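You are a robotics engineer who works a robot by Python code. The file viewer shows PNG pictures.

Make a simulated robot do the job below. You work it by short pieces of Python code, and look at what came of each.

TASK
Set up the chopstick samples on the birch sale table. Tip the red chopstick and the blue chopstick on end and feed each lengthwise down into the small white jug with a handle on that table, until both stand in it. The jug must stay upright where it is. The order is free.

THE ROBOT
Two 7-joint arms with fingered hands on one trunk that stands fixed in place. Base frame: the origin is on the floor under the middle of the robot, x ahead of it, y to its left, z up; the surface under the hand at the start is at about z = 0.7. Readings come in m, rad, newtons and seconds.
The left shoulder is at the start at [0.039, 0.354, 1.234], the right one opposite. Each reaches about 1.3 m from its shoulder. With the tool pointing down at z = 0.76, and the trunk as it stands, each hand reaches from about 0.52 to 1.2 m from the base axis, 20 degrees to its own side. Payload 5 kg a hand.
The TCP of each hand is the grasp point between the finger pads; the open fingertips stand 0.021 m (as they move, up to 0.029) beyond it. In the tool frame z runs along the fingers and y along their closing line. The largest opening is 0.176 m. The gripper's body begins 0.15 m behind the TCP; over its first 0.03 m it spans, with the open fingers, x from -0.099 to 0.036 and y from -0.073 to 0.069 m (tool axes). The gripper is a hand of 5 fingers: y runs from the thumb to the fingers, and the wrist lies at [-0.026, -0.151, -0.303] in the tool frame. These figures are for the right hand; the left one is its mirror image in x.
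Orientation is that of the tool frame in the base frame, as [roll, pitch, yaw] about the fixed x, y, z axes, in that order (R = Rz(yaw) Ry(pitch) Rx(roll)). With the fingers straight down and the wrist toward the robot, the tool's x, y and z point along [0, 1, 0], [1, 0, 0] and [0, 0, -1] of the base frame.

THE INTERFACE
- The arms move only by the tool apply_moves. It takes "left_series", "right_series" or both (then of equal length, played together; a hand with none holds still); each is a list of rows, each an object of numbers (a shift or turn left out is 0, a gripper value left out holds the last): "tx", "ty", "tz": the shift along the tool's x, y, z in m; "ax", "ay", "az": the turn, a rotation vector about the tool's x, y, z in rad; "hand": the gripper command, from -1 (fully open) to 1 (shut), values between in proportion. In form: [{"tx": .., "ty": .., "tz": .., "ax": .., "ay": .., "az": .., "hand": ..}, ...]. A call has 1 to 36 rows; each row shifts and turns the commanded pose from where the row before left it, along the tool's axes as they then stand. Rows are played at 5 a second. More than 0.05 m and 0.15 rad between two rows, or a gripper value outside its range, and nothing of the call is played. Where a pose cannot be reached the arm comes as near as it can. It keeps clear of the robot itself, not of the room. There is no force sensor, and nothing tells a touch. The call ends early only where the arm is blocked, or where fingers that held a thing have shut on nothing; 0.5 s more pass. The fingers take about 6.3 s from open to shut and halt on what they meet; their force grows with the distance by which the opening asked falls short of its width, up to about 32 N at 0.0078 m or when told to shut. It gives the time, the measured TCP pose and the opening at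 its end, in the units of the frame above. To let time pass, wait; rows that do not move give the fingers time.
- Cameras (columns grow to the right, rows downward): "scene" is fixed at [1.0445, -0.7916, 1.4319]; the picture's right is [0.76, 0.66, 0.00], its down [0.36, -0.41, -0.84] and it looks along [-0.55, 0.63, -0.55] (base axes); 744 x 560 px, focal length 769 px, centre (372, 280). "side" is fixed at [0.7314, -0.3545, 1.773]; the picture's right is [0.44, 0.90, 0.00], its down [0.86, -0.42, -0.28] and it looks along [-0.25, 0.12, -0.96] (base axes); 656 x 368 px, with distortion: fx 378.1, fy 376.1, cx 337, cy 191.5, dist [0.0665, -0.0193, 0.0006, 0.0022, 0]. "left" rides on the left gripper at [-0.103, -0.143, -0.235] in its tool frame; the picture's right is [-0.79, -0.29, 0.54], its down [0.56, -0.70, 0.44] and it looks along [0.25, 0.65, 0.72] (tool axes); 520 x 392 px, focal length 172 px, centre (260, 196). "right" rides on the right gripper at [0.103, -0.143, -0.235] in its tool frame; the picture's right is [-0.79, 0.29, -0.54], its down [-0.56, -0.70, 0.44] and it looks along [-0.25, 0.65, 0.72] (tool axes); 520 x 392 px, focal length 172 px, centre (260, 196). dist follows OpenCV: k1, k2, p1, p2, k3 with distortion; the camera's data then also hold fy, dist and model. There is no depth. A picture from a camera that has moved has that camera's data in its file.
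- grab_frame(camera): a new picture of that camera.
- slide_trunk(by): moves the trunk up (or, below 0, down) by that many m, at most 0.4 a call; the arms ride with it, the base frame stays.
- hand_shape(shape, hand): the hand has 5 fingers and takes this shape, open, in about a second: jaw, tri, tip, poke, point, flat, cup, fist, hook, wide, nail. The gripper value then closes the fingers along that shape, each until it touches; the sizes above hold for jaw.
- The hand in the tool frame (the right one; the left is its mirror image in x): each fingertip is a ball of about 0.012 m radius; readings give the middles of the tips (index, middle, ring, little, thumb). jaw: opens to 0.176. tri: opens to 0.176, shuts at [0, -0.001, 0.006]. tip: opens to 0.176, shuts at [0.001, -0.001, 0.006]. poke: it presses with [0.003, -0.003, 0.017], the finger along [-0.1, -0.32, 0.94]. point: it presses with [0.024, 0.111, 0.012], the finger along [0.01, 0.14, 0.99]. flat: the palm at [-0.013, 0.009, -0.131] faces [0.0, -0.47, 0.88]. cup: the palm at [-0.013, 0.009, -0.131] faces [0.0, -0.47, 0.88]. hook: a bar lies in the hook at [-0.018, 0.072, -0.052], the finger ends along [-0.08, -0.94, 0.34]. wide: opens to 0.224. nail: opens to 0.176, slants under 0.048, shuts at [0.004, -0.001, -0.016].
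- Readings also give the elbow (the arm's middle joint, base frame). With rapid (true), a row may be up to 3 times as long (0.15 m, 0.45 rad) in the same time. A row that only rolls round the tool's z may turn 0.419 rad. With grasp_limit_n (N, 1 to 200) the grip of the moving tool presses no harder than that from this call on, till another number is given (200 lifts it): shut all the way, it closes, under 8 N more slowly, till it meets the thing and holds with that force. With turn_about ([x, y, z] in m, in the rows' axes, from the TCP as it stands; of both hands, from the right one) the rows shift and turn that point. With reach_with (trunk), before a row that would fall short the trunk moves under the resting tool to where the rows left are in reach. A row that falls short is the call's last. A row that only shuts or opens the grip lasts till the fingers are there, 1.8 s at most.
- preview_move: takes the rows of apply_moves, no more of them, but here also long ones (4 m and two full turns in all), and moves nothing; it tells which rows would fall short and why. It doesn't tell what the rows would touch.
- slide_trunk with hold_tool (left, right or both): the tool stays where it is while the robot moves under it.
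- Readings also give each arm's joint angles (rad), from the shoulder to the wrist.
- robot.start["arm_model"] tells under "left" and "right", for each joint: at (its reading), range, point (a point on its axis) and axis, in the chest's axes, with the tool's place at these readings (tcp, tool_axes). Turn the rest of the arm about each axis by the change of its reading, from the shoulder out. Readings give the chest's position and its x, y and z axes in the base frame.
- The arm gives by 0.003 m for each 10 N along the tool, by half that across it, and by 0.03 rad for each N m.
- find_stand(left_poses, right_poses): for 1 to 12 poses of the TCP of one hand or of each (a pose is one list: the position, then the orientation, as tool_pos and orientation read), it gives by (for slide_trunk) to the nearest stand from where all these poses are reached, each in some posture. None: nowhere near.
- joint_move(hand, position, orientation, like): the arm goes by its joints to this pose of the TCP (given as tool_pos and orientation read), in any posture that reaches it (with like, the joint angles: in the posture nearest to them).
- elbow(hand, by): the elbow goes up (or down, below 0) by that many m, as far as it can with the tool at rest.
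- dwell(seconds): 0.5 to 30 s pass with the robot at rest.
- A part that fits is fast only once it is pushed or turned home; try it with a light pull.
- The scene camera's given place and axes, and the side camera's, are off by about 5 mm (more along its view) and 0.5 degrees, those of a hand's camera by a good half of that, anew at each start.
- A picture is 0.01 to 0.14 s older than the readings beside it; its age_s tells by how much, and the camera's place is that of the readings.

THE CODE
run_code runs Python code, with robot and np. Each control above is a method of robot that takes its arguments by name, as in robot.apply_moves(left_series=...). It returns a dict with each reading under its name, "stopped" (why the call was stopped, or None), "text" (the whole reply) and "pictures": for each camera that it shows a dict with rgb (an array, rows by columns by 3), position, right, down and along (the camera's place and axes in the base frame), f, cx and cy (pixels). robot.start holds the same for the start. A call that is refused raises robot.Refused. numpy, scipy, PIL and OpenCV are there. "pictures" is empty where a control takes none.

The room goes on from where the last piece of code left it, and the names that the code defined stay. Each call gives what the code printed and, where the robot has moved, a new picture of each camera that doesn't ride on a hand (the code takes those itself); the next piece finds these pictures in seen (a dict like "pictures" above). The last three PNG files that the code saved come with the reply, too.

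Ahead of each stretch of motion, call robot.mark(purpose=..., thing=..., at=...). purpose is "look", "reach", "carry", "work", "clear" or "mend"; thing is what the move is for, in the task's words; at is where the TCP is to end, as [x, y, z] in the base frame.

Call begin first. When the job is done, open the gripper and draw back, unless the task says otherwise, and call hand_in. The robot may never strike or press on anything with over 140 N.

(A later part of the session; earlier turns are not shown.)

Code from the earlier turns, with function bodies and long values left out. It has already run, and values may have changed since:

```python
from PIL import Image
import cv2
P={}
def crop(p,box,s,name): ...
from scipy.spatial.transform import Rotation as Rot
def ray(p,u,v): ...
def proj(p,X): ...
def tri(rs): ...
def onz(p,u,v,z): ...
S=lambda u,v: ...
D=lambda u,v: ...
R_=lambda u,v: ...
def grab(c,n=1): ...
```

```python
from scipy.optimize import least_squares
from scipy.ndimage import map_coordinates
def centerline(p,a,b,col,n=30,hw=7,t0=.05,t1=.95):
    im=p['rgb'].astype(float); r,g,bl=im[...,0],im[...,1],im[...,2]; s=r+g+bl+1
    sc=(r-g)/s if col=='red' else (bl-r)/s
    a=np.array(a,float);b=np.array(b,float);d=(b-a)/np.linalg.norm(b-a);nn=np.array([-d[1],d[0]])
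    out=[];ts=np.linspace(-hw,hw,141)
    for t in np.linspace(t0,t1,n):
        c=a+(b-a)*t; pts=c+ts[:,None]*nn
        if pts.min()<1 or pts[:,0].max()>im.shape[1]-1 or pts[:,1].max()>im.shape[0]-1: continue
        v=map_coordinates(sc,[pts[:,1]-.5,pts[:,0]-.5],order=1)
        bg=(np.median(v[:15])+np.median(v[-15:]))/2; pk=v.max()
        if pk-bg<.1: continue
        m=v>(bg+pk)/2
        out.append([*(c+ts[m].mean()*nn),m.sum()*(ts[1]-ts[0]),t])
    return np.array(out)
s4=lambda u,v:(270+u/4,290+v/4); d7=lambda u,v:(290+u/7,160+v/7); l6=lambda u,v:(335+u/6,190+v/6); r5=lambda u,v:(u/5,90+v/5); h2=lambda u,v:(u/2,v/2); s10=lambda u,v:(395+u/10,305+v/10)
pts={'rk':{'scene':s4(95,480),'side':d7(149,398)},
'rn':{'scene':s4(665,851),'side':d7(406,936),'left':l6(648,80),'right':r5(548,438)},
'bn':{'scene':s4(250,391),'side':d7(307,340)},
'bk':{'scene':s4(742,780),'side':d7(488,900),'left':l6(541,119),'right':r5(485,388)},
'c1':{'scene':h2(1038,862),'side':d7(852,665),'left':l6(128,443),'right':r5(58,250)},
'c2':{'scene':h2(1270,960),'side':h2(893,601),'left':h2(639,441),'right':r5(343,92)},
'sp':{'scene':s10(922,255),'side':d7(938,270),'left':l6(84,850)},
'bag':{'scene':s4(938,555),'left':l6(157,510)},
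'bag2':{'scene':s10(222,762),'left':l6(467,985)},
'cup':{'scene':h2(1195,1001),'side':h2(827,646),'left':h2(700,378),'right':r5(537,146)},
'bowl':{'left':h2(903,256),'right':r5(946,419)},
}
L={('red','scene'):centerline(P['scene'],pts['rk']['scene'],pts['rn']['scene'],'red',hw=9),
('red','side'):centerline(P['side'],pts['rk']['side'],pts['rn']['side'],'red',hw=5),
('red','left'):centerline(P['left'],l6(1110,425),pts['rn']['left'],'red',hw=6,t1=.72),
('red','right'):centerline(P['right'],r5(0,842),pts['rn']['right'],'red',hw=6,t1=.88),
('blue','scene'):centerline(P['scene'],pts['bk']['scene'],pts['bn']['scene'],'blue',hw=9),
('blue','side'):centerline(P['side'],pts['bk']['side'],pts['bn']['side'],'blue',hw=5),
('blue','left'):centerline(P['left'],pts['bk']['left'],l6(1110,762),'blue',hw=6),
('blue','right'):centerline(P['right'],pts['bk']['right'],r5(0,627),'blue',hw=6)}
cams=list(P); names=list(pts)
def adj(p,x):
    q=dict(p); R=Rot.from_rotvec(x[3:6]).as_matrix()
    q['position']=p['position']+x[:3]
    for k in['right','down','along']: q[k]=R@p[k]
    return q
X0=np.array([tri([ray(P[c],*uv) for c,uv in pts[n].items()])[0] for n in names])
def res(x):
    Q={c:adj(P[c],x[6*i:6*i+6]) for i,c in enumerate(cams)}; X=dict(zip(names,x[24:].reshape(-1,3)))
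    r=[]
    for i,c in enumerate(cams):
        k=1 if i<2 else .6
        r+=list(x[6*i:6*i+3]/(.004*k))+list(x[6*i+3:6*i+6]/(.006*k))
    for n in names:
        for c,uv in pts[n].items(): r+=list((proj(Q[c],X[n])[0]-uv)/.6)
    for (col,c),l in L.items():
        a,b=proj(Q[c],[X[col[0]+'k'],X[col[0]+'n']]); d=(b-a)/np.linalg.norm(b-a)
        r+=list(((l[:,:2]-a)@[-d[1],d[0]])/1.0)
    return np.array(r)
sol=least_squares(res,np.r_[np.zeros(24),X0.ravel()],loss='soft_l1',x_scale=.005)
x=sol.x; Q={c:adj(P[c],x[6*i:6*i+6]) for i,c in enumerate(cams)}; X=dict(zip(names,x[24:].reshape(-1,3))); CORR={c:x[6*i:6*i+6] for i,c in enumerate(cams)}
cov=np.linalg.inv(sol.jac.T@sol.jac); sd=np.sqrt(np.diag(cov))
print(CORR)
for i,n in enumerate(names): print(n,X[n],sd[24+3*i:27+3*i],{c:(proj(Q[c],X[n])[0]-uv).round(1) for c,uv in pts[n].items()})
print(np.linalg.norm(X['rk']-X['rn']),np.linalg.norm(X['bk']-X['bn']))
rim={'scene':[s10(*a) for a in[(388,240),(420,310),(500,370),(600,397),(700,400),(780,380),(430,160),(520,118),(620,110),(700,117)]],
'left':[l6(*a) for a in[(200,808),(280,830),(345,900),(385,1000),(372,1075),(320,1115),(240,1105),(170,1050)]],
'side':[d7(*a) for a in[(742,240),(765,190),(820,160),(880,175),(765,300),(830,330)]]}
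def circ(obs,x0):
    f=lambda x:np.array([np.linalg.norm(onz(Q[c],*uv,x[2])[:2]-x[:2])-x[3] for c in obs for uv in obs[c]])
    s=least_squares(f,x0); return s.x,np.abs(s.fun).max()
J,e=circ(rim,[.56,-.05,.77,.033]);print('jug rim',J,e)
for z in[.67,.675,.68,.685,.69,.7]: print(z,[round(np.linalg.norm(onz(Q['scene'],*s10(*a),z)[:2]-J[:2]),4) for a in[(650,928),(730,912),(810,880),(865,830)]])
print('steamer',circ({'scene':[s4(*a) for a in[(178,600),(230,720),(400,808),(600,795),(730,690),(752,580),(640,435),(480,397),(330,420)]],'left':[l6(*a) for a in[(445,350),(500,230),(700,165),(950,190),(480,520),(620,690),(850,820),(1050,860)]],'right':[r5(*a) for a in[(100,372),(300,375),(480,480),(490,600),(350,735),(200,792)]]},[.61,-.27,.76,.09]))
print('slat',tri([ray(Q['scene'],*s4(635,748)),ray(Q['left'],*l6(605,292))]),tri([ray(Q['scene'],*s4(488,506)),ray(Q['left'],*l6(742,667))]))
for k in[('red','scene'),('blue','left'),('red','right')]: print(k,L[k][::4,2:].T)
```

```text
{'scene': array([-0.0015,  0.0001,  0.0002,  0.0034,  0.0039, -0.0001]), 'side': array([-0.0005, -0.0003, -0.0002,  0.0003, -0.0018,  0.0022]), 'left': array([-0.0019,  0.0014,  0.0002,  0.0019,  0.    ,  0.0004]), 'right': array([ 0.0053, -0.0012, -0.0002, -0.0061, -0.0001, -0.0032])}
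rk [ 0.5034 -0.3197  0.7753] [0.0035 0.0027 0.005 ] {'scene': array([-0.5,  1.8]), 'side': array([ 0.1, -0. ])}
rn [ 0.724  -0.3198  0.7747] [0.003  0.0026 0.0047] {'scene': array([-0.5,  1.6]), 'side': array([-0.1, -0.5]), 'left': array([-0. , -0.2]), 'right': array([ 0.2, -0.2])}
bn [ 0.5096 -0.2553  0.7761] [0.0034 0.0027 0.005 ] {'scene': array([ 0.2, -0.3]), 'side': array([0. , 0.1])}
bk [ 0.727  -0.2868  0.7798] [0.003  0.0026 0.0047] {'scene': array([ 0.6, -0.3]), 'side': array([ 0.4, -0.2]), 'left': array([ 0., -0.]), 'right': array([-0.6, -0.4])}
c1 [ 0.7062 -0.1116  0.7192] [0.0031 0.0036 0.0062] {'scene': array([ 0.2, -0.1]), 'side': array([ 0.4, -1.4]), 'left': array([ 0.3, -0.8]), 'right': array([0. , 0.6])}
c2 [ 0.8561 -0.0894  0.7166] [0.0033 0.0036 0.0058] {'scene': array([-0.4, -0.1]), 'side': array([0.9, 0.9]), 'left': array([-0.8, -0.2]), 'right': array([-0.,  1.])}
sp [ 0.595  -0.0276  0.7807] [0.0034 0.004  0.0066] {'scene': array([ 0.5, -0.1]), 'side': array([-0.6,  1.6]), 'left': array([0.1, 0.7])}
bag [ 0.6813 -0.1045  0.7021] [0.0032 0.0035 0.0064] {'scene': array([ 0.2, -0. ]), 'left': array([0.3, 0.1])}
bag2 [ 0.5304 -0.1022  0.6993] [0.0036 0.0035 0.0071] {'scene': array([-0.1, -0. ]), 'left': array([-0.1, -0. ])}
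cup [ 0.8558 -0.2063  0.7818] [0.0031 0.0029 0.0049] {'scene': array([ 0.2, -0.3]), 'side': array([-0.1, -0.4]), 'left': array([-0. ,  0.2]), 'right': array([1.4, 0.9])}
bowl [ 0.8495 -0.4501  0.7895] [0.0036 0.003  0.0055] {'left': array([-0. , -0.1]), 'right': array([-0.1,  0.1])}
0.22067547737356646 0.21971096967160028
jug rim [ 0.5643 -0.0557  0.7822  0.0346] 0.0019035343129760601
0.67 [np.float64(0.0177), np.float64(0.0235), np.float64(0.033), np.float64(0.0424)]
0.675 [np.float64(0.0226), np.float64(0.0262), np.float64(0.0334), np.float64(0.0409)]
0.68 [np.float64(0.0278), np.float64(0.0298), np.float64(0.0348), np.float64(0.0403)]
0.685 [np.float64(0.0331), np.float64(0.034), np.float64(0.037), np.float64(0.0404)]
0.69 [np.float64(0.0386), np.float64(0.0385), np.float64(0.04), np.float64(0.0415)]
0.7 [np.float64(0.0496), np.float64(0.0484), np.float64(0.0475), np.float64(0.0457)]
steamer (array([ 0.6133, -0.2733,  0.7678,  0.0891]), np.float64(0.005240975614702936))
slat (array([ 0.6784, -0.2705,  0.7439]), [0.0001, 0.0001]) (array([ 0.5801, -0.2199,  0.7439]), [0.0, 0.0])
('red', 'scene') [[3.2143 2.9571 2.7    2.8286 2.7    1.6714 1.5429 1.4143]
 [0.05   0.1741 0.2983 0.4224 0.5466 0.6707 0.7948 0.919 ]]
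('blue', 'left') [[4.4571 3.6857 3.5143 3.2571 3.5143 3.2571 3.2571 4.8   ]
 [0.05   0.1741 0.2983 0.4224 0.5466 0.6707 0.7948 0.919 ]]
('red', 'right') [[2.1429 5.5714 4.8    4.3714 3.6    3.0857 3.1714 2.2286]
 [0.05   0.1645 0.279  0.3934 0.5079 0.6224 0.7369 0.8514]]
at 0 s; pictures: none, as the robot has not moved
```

```python
AM=robot.start['arm_model']
st=dict(robot.start)
def pose(r,h='right'): return np.array(r[h+'_tool_pos']),Rot.from_euler('xyz',r[h+'_orientation']).as_matrix()
def fk(q,h='right',r=None):
    r=r or st; m=AM[h]; R=np.eye(3);t=np.zeros(3);pp=[]
    for i in range(7):
        p=np.array(m['point'][i]);a=np.array(m['axis'][i]);a/=np.linalg.norm(a)
        pp.append(R@p+t)
        Ri=Rot.from_rotvec(a*(q[i]-m['at'][i])).as_matrix()
        t=t+R@(p-Ri@p);R=R@Ri
    C=np.array(r['chest axes']).T;c=np.array(r['chest position'])
    return C@(R@np.array(m['tcp'])+t)+c, C@R@np.array(m['tool_axes']).T, np.array(pp)@C.T+c
print(fk(st['right_joint angles']),pose(st))
def ik(p,R,q0,h='right',w=.02):
    rg=np.array(AM[h]['range'])
    def f(q):
        a,B,_=fk(q,h); return np.r_[(a-p)*3,Rot.from_matrix(B@R.T).as_rotvec(),w*(q-q0)]
    s=least_squares(f,np.clip(q0,rg[:,0]+.03,rg[:,1]-.03),bounds=(rg[:,0]+.02,rg[:,1]-.02)); return s.x,np.linalg.norm(s.fun[:6])
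unit=lambda v:np.array(v,float)/np.linalg.norm(v)
def frame(x,z):
    x=unit(x); z=unit(np.array(z)-x*(x@z)); return np.stack([x,np.cross(z,x),z],1)
def az(a): return np.array([np.cos(np.radians(a)),np.sin(np.radians(a)),0])
def up(a,t): return az(a)*np.sin(np.radians(t))+np.array([0,0,np.cos(np.radians(t))])
def interp(A,B,n):
    rv=Rot.from_matrix(A[1].T@B[1]).as_rotvec()
    return [(A[0]+(B[0]-A[0])*s,A[1]@Rot.from_rotvec(rv*s).as_matrix()) for s in np.arange(1,n+1)/n]
def rows(A,path,hand=None):
    out=[]
    for i,B in enumerate(path):
        t=A[1].T@(B[0]-A[0]);a=Rot.from_matrix(A[1].T@B[1]).as_rotvec()
        d=dict(zip(['tx','ty','tz','ax','ay','az'],map(float,np.r_[t,a])))
        if hand is not None: d['hand']=float(hand[i] if np.ndim(hand) else hand)
        out.append(d);A=B
    return out
ub=unit(X['bn']-X['bk']); ur=unit(X['rn']-X['rk'])
Gb=(X['bk']+ub*.15+[0,0,.006],frame(ub,[0,0,-1])); Gr=(X['rk']+ur*.14+[0,0,.006],frame(-ur,[0,0,-1]))
Jc=np.r_[J[:2],.705]
def ins(g,sg,psi,la,t,off=.022):
    u=up(la,t);R=frame(sg*u,az(psi));return (Jc-az(la)*off+u*g-R[:,2]*.006,R)
hi=lambda A,d:(A[0]+[0,0,d],A[1])
for psi1 in[70,90,135]:
    seq=[hi(Gb,.08),Gb,hi(Gb,.08),hi(ins(.15,1,psi1,psi1,3,0),.1),ins(.15,1,psi1,psi1,22),hi(ins(.15,1,psi1,psi1,40),.1),hi(Gr,.08),Gr,hi(Gr,.08),hi(ins(.14,-1,90,90,3,0),.1),ins(.14,-1,90,90,22)]
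    A=pose(st);q=np.array(st['right_joint angles'])
    print(psi1)
    for B in seq:
        for C in interp(A,B,8): q,e=ik(*C,q)
        pp=fk(q)[2];print(B[0],q.round(2),round(e,4),'elb',pp[3].round(2),'wr',pp[5].round(2));A=B
    print(robot.preview_move(right_series=rows(pose(st),seq[:5]))['text'])
```

```text
(array([ 0.6531, -0.6239,  1.0221]), array([[-0.005 ,  0.9999,  0.0105],
       [ 1.    ,  0.0049, -0.0014],
       [-0.0014,  0.0104, -0.9999]]), array([[ 0.0381, -0.2692,  1.2334],
       [ 0.0381, -0.355 ,  1.2334],
       [ 0.047 , -0.5037,  1.2183],
       [ 0.103 , -0.8497,  1.1929],
       [ 0.2426, -0.8074,  1.2355],
       [ 0.4992, -0.6506,  1.3232],
       [ 0.5328, -0.6505,  1.2796]])) (array([ 0.6684, -0.6237,  1.012 ]), array([[-0.0032,  1.    , -0.0046],
       [ 1.    ,  0.0032, -0.001 ],
       [-0.001 , -0.0046, -1.    ]]))
70
[ 0.5786 -0.2653  0.8633] [ 0.77  0.87 -0.62  2.09  1.51 -1.41 -0.52] 0.0001 elb [ 0.28 -0.72  0.99] wr [ 0.58 -0.42  1.17]
[ 0.5786 -0.2653  0.7833] [ 0.66  0.87 -0.66  2.05  1.43 -1.32 -0.6 ] 0.0 elb [ 0.25 -0.72  0.97] wr [ 0.58 -0.42  1.09]
[ 0.5786 -0.2653  0.8633] [ 0.77  0.87 -0.62  2.09  1.51 -1.41 -0.52] 0.0 elb [ 0.28 -0.72  0.99] wr [ 0.58 -0.42  1.17]
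[ 0.5649 -0.0539  0.9551] [-0.27  0.   -0.18  2.42  0.65 -0.69  0.93] 0.0004 elb [-0.1  -0.35  0.75] wr [ 0.32 -0.29  0.94]
[ 0.5741 -0.0288  0.8463] [-0.25 -0.06 -0.25  2.37  0.35 -0.88  0.88] 0.0 elb [-0.08 -0.32  0.75] wr [ 0.33 -0.25  0.94]
[0.5881 0.0099 0.9238] [ 0.04 -0.25 -0.42  2.45 -0.11 -1.49  0.89] 0.0001 elb [ 0.06 -0.22  0.75] wr [ 0.36 -0.17  1.1 ]
[ 0.6434 -0.3198  0.8609] [ 0.67  0.49 -0.19  1.82  1.34 -1.93 -0.86] 0.0001 elb [ 0.32 -0.58  0.89] wr [ 0.67 -0.47  1.16]
[ 0.6434 -0.3198  0.7809] [ 0.57  0.49 -0.21  1.79  1.27 -1.83 -0.97] 0.0 elb [ 0.28 -0.58  0.86] wr [ 0.67 -0.47  1.08]
[ 0.6434 -0.3198  0.8609] [ 0.67  0.49 -0.19  1.82  1.34 -1.93 -0.86] 0.0 elb [ 0.32 -0.59  0.89] wr [ 0.67 -0.47  1.16]
[ 0.5643 -0.0543  0.9451] [ 0.55  0.16 -0.17  1.61  2.   -1.99 -2.61] 0.0003 elb [ 0.29 -0.43  0.81] wr [ 0.71 -0.36  0.99]
[ 0.5643 -0.0308  0.8371] [ 0.57  0.2  -0.33  1.59  1.76 -1.98 -2.57] 0.0 elb [ 0.3  -0.44  0.82] wr [ 0.72 -0.3   0.97]
every row is in reach
right fingertips at the last pose, as now bent (base frame): [[0.667, -0.053, 0.855], [0.663, -0.062, 0.827], [0.658, -0.079, 0.803], [0.642, -0.115, 0.79], [0.475, 0.01, 0.846]]
90
[ 0.5786 -0.2653  0.8633] [ 0.77  0.87 -0.62  2.09  1.51 -1.41 -0.52] 0.0001 elb [ 0.28 -0.72  0.99] wr [ 0.58 -0.42  1.17]
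[ 0.5786 -0.2653  0.7833] [ 0.66  0.87 -0.66  2.05  1.43 -1.32 -0.6 ] 0.0 elb [ 0.25 -0.72  0.97] wr [ 0.58 -0.42  1.09]
[ 0.5786 -0.2653  0.8633] [ 0.77  0.87 -0.62  2.09  1.51 -1.41 -0.52] 0.0 elb [ 0.28 -0.72  0.99] wr [ 0.58 -0.42  1.17]
[ 0.5643 -0.0538  0.9551] [-0.    0.48 -0.29  2.27  1.17 -0.58  0.92] 0.0007 elb [ 0.04 -0.58  0.78] wr [ 0.41 -0.36  0.94]
[ 0.5643 -0.027   0.8463] [ 0.02  0.43 -0.37  2.25  0.81 -0.78  0.97] 0.0001 elb [ 0.05 -0.55  0.77] wr [ 0.41 -0.32  0.94]
[0.5643 0.0141 0.9238] [ 0.34  0.29 -0.51  2.4   0.49 -1.38  1.18] 0.0001 elb [ 0.19 -0.48  0.78] wr [ 0.41 -0.23  1.1 ]
[ 0.6434 -0.3198  0.8609] [ 0.77  0.73 -0.46  1.82  1.54 -1.66 -0.82] 0.0001 elb [ 0.31 -0.68  0.96] wr [ 0.67 -0.47  1.16]
[ 0.6434 -0.3198  0.7809] [ 0.67  0.72 -0.49  1.79  1.47 -1.58 -0.91] 0.0 elb [ 0.28 -0.67  0.93] wr [ 0.67 -0.47  1.08]
[ 0.6434 -0.3198  0.8609] [ 0.77  0.73 -0.46  1.82  1.54 -1.66 -0.82] 0.0 elb [ 0.31 -0.68  0.96] wr [ 0.67 -0.47  1.16]
[ 0.5643 -0.0543  0.9451] [ 0.57  0.25 -0.27  1.61  2.06 -1.9  -2.66] 0.0002 elb [ 0.3  -0.47  0.82] wr [ 0.71 -0.36  0.99]
[ 0.5643 -0.0308  0.8371] [ 0.6   0.27 -0.42  1.59  1.84 -1.9  -2.59] 0.0 elb [ 0.31 -0.48  0.83] wr [ 0.72 -0.3   0.97]
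every row is in reach
right fingertips at the last pose, as now bent (base frame): [[0.659, -0.016, 0.855], [0.659, -0.026, 0.827], [0.66, -0.044, 0.803], [0.658, -0.084, 0.79], [0.458, -0.023, 0.846]]
135
[ 0.5786 -0.2653  0.8633] [ 0.77  0.87 -0.62  2.09  1.51 -1.41 -0.52] 0.0001 elb [ 0.28 -0.72  0.99] wr [ 0.58 -0.42  1.17]
[ 0.5786 -0.2653  0.7833] [ 0.66  0.87 -0.66  2.05  1.43 -1.32 -0.6 ] 0.0 elb [ 0.25 -0.72  0.97] wr [ 0.58 -0.42  1.09]
[ 0.5786 -0.2653  0.8633] [ 0.77  0.87 -0.62  2.09  1.51 -1.41 -0.52] 0.0 elb [ 0.28 -0.72  0.99] wr [ 0.58 -0.42  1.17]
[ 0.5629 -0.0544  0.9551] [ 0.57  0.54 -0.56  1.68  2.14 -1.18  0.25] 0.0001 elb [ 0.27 -0.59  0.86] wr [ 0.67 -0.38  0.94]
[ 0.544  -0.0354  0.8463] [ 0.57  0.58 -0.67  1.74  1.87 -1.12  0.16] 0.0 elb [ 0.27 -0.61  0.87] wr [ 0.64 -0.35  0.94]
[ 0.5149 -0.0063  0.9238] [ 0.75  0.63 -0.75  2.04  1.56 -1.12  0.5 ] 0.0001 elb [ 0.32 -0.63  0.92] wr [ 0.58 -0.29  1.1 ]
[ 0.6434 -0.3198  0.8609] [ 0.89  0.86 -0.68  1.82  1.65 -1.49 -0.82] 0.0001 elb [ 0.31 -0.72  1.02] wr [ 0.67 -0.47  1.16]
[ 0.6434 -0.3198  0.7809] [ 0.8   0.85 -0.71  1.79  1.6  -1.41 -0.91] 0.0 elb [ 0.29 -0.71  0.99] wr [ 0.67 -0.47  1.08]
[ 0.6434 -0.3198  0.8609] [ 0.89  0.86 -0.68  1.82  1.65 -1.49 -0.82] 0.0 elb [ 0.31 -0.72  1.02] wr [ 0.67 -0.47  1.16]
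[ 0.5643 -0.0543  0.9451] [ 0.61  0.37 -0.42  1.61  2.17 -1.78 -2.73] 0.0002 elb [ 0.31 -0.52  0.85] wr [ 0.71 -0.36  0.99]
[ 0.5643 -0.0308  0.8371] [ 0.67  0.38 -0.58  1.59  1.95 -1.77 -2.63] 0.0 elb [ 0.33 -0.52  0.86] wr [ 0.72 -0.3   0.97]
every row is in reach
right fingertips at the last pose, as now bent (base frame): [[0.603, 0.043, 0.855], [0.61, 0.036, 0.827], [0.623, 0.024, 0.803], [0.649, -0.006, 0.79], [0.465, -0.104, 0.846]]
at 0 s; pictures: scene, side
```

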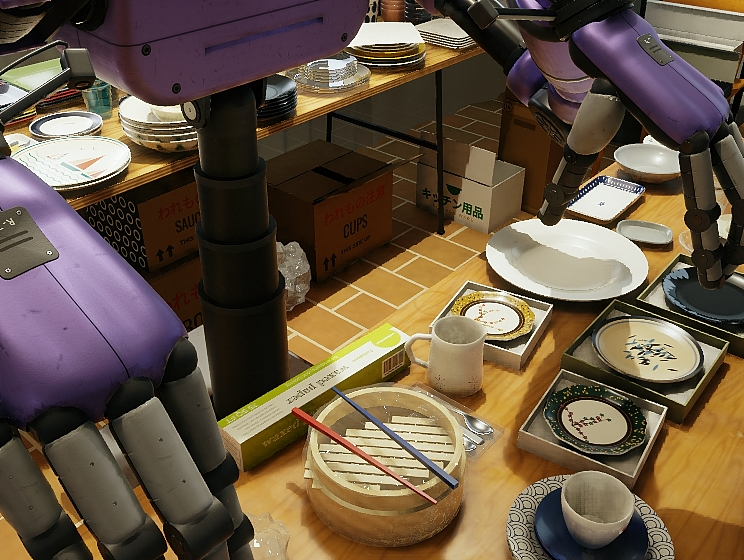

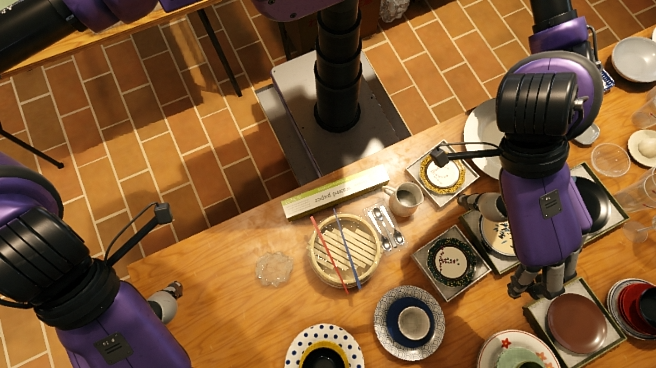

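```python
from PIL import ImageDraw
def tips(r,h='right'):
    p,R=pose(r,h); return np.array(r[h+'_fingertips'])@R.T+p
def over(p,box,s,name,balls=(),lines=(),rad=.012):
    im=Image.fromarray(p['rgb']).crop(box); im=im.resize((im.width*s,im.height*s),Image.BICUBIC); d=ImageDraw.Draw(im)
    for B,col in balls:
        for b in np.atleast_2d(B):
            uv=(proj(p,b)[0]-box[:2])*s; rr=rad*p['f']/((b-p['position'])@p['along'])*s
            d.ellipse([uv[0]-rr,uv[1]-rr,uv[0]+rr,uv[1]+rr],outline=col)
    for Ls,col in lines:
        uv=(proj(p,Ls)-box[:2])*s; d.line([tuple(a) for a in uv],fill=col)
    im.save(name)
T=tips(st,'left'); dm=fk(st['left_joint angles'],'left')[0]-pose(st,'left')[0]; print(dm)
over(Q['scene'],(500,130,744,320),5,'a.png',[(T,'lime'),(T+dm,'red')])
over(Q['side'],(440,170,600,310),7,'b.png',[(T,'lime'),(T+dm,'red')])
over(P['right'],(200,130,380,330),6,'c.png',[(tips(st),'lime')])
```

```text
[-0.0149  0.0003  0.0101]
at 0 s; pictures: a.png, b.png, c.png
```

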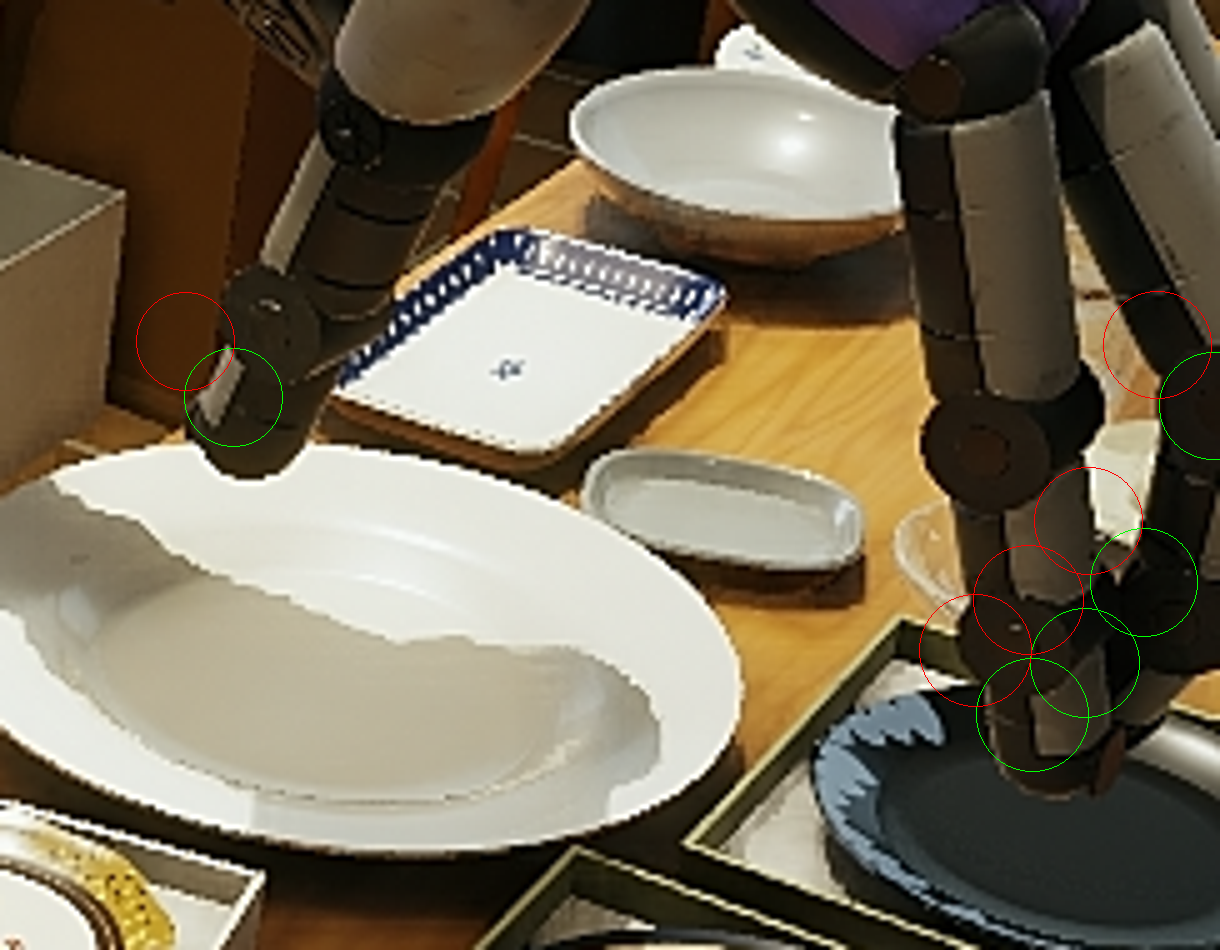

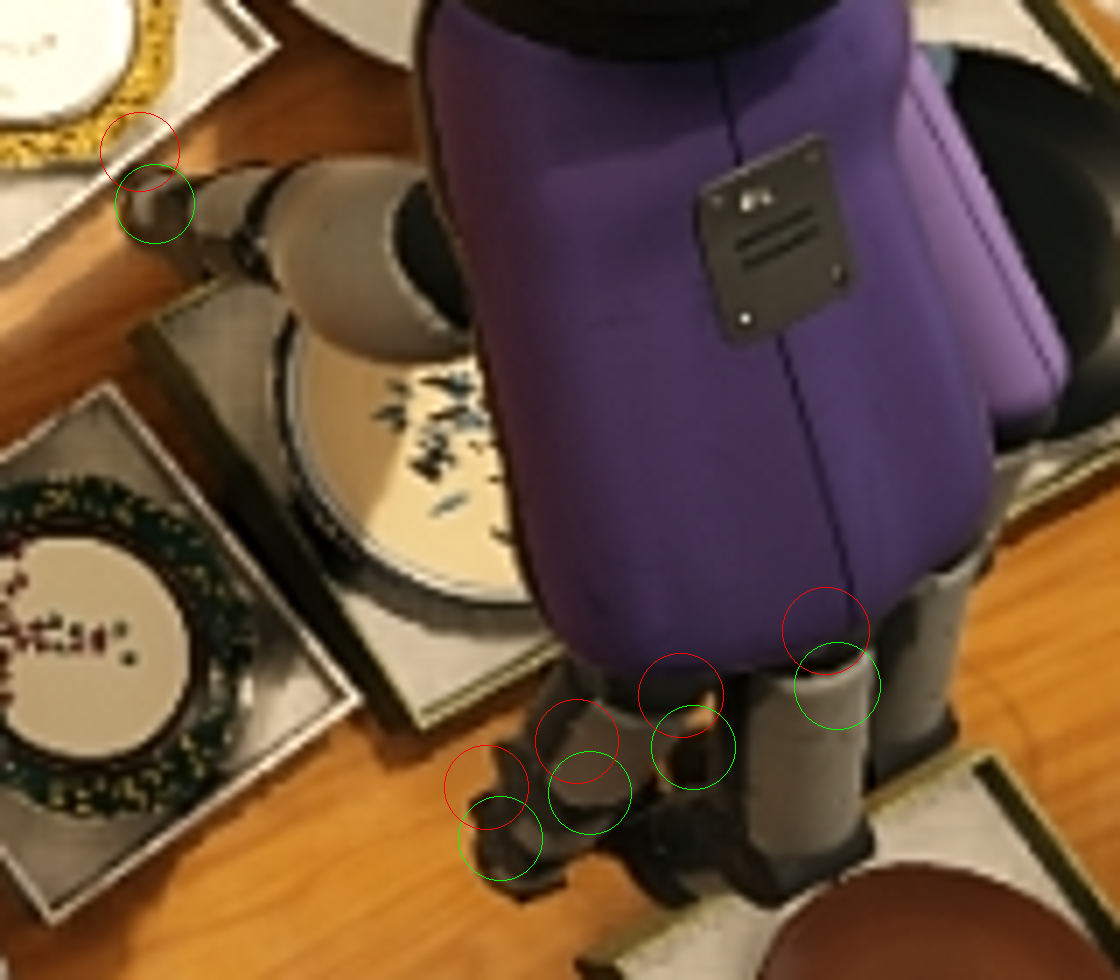

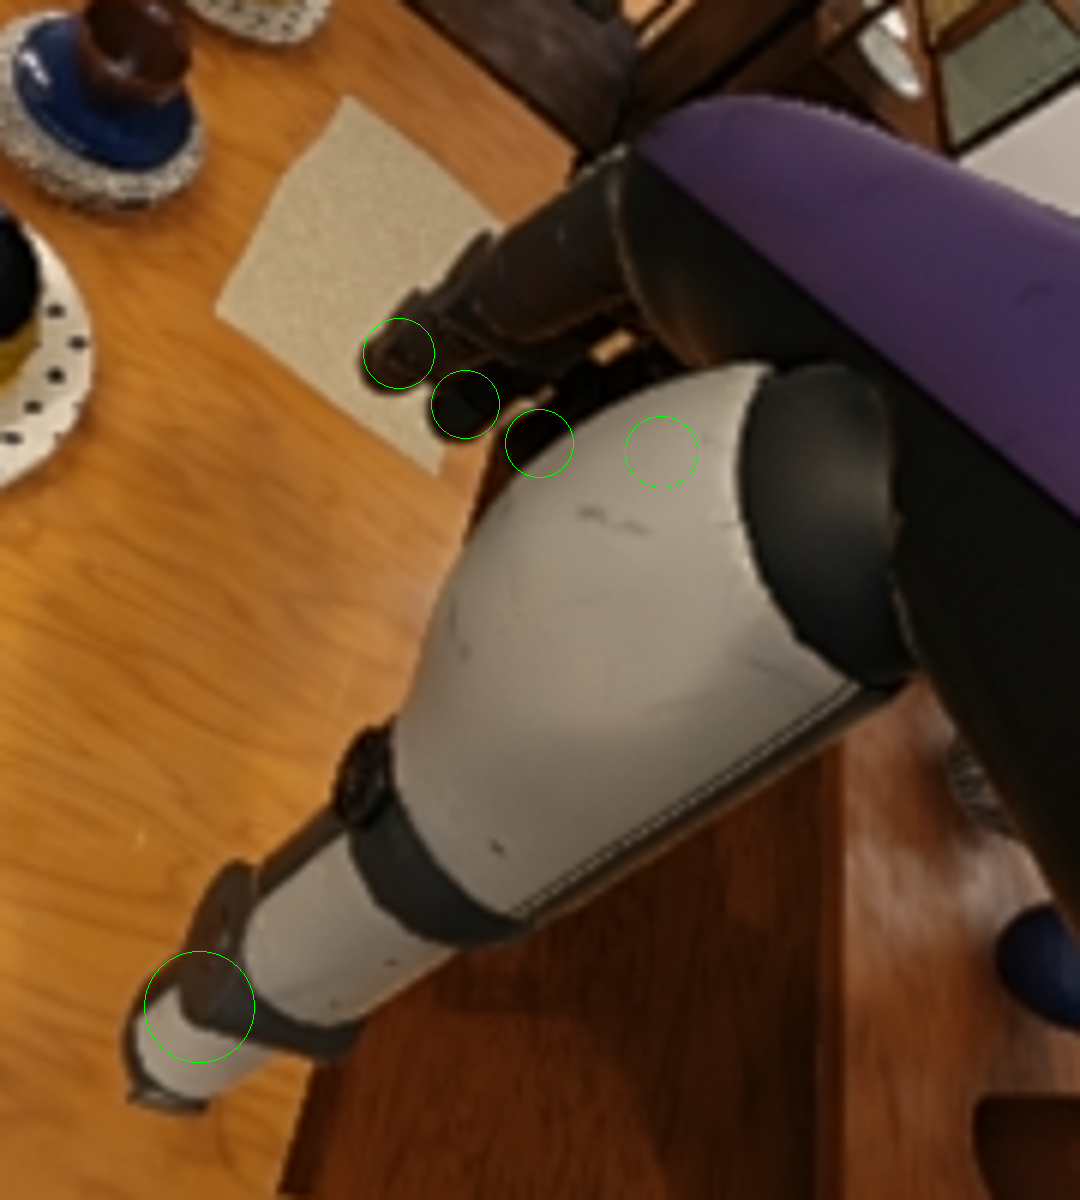

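```python
robot.mark(purpose='reach',thing='blue chopstick',at=[float(v) for v in Gb[0]])
r=robot.hand_shape(shape='tri',hand='right'); print(r['text'])
H0=grab('right'); r0=r
over(H0,(0,0,520,392),2,'c.png',[(tips(r),'lime')])
```

```text
time_s: 0.9
left_tool_pos: [0.7579, -0.0228, 0.996]
left_orientation: [-3.14, 0.0, 1.573]
left_finger_gap: 0.1757
left_shape: jaw
left_fingertips: [[-0.0111, 0.0998, 0.0066], [0.0187, 0.1001, 0.0074], [0.048, 0.1006, -0.0001], [0.076, 0.0979, -0.0322], [-0.0001, -0.1009, 0.0035]]
left_joint angles: [1.115, 0.016, -0.808, 1.794, 0.319, -2.035, 0.915]
left_elbow: [0.4836, 0.3355, 1.0051]
right_tool_pos: [0.6676, -0.6212, 1.0118]
right_orientation: [-3.135, 0.003, 1.576]
right_finger_gap: 0.1739
right_shape: tri
right_fingertips: [[0.0148, 0.0995, 0.0064], [-0.0149, 0.0997, 0.0068], [-0.0442, -0.013, -0.0888], [-0.0643, -0.0159, -0.0995], [-0.0001, -0.1009, 0.0038]]
right_joint angles: [0.604, 1.442, -0.26, 2.07, 1.267, -1.304, 0.543]
right_elbow: [0.1067, -0.8505, 1.1873]
trunk travel left (down, up): [-0.394, 0.407]
chest position: [0.0357, -0.0009, 1.2342]
chest axes: [[0.9961, 0.0, -0.0877], [0.0, 1.0, 0.0], [0.0877, 0.0, 0.9961]]
at 1 s; pictures: scene, side, c.png
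```

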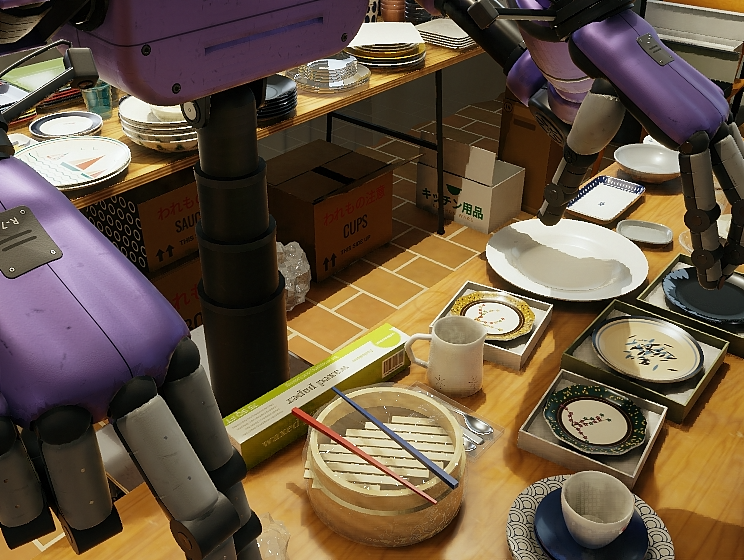

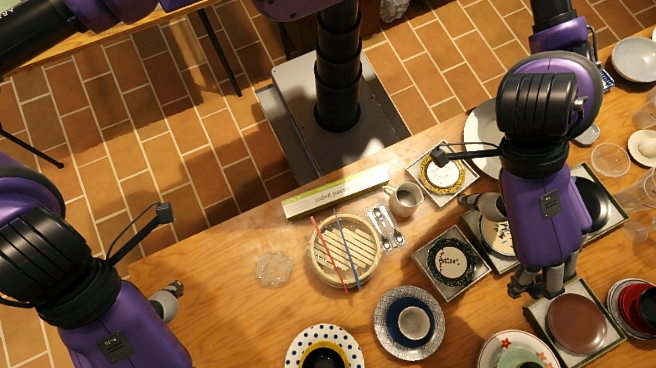

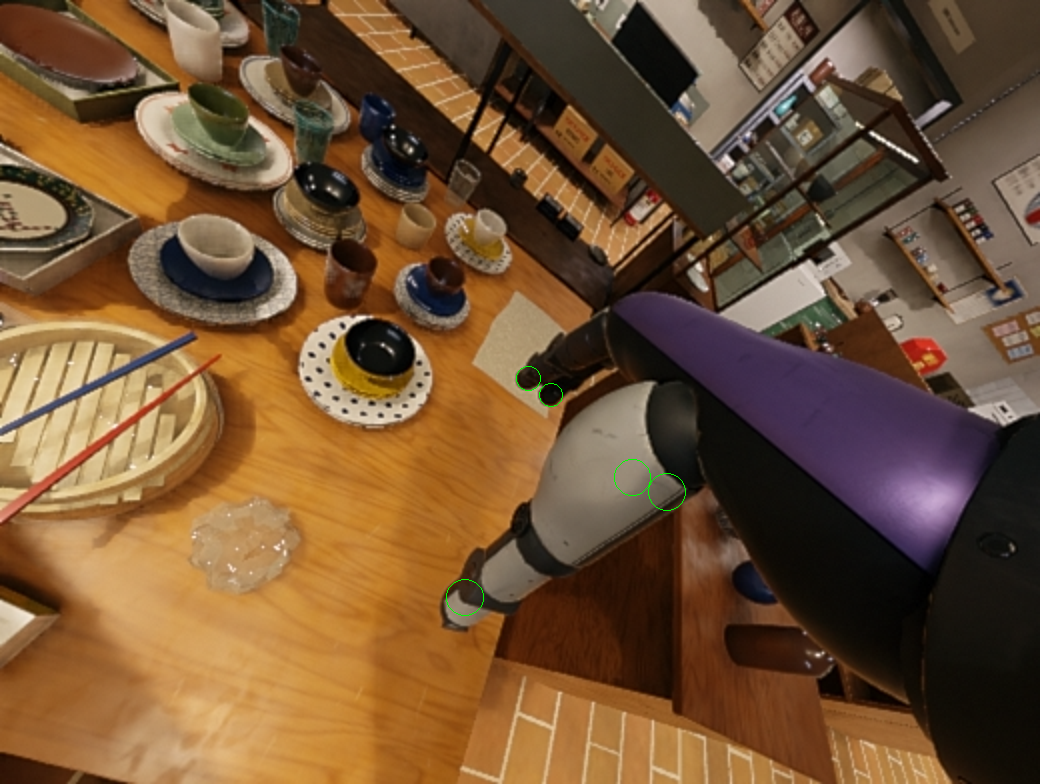

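```python
hv=lambda gap:1-2*gap/.176
def smooth(n):
    s=np.arange(1,n+1)/n; return .35*s+.65*(3*s*s-2*s**3)
def bez(cp,s):
    cp=[np.array(c,float) for c in cp]
    while len(cp)>1: cp=[a+(b-a)*s for a,b in zip(cp[:-1],cp[1:])]
    return cp[0]
def slerp(A,B,s): return A@Rot.from_rotvec(Rot.from_matrix(A.T@B).as_rotvec()*s).as_matrix()
def show(r,B=None):
    print(r['stopped'],r['time_s'],{k[6:]:r[k] for k in r if k.startswith('right_')},r['chest position'])
    if B is not None:
        A=pose(r);print('err',A[0]-B[0],Rot.from_matrix(A[1]@B[1].T).as_rotvec())
def mx(rw): return max(np.linalg.norm([d['tx'],d['ty'],d['tz']]) for d in rw),max(np.linalg.norm([d['ax'],d['ay'],d['az']]) for d in rw)
A=pose(r); B=hi(Gb,.055)
path=[(bez([A[0],B[0]+[0,0,.08],B[0]],s),slerp(A[1],B[1],s)) for s in smooth(22)]
rw=rows(A,path,hv(.028)); print(mx(rw))
pv=robot.preview_move(right_series=rw)['text'];print(pv)
if pv.startswith('every row'):
    r=robot.apply_moves(right_series=rw); show(r,B)
    r1=r;H1=grab('right',2);L1=grab('left',2);S1=grab('scene',2)
    ln=[(np.array([X['bk'],X['bn']]),'cyan'),(np.array([X['rk'],X['rn']]),'yellow')]
    over(H1,(100,80,400,392),4,'c.png',[(tips(r),'lime')],ln)
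    over(adj(L1,CORR['left']),(335,170,520,372),6,'b.png',[(tips(r),'lime')],ln)
```

```text
(np.float64(0.030917544765472267), np.float64(0.08544111706829381))
every row is in reach
right fingertips at the last pose, as now bent (base frame): [[0.576, -0.166, 0.834], [0.606, -0.17, 0.833], [0.616, -0.287, 0.929], [0.636, -0.291, 0.941], [0.562, -0.366, 0.835]]
None 6.5 {'tool_pos': [0.5779, -0.267, 0.8405], 'orientation': [-3.141, 0.02, 2.999], 'finger_gap': 0.0282, 'shape': 'tri', 'fingertips': [[0.0144, 0.0264, 0.007], [-0.0166, 0.0257, 0.0072], [-0.044, -0.012, -0.0969], [-0.064, -0.0139, -0.108], [0.0013, -0.0292, 0.0043]], 'joint angles': [0.735, 0.909, -0.635, 2.126, 1.485, -1.361, -0.522], 'elbow': [0.2643, -0.7335, 0.9968]} [0.0358, -0.0009, 1.2342]
err [-0.0007 -0.0017  0.0022] [-0.001  -0.003   0.0016]
at 6 s; pictures: scene, side, c.png, b.png
```

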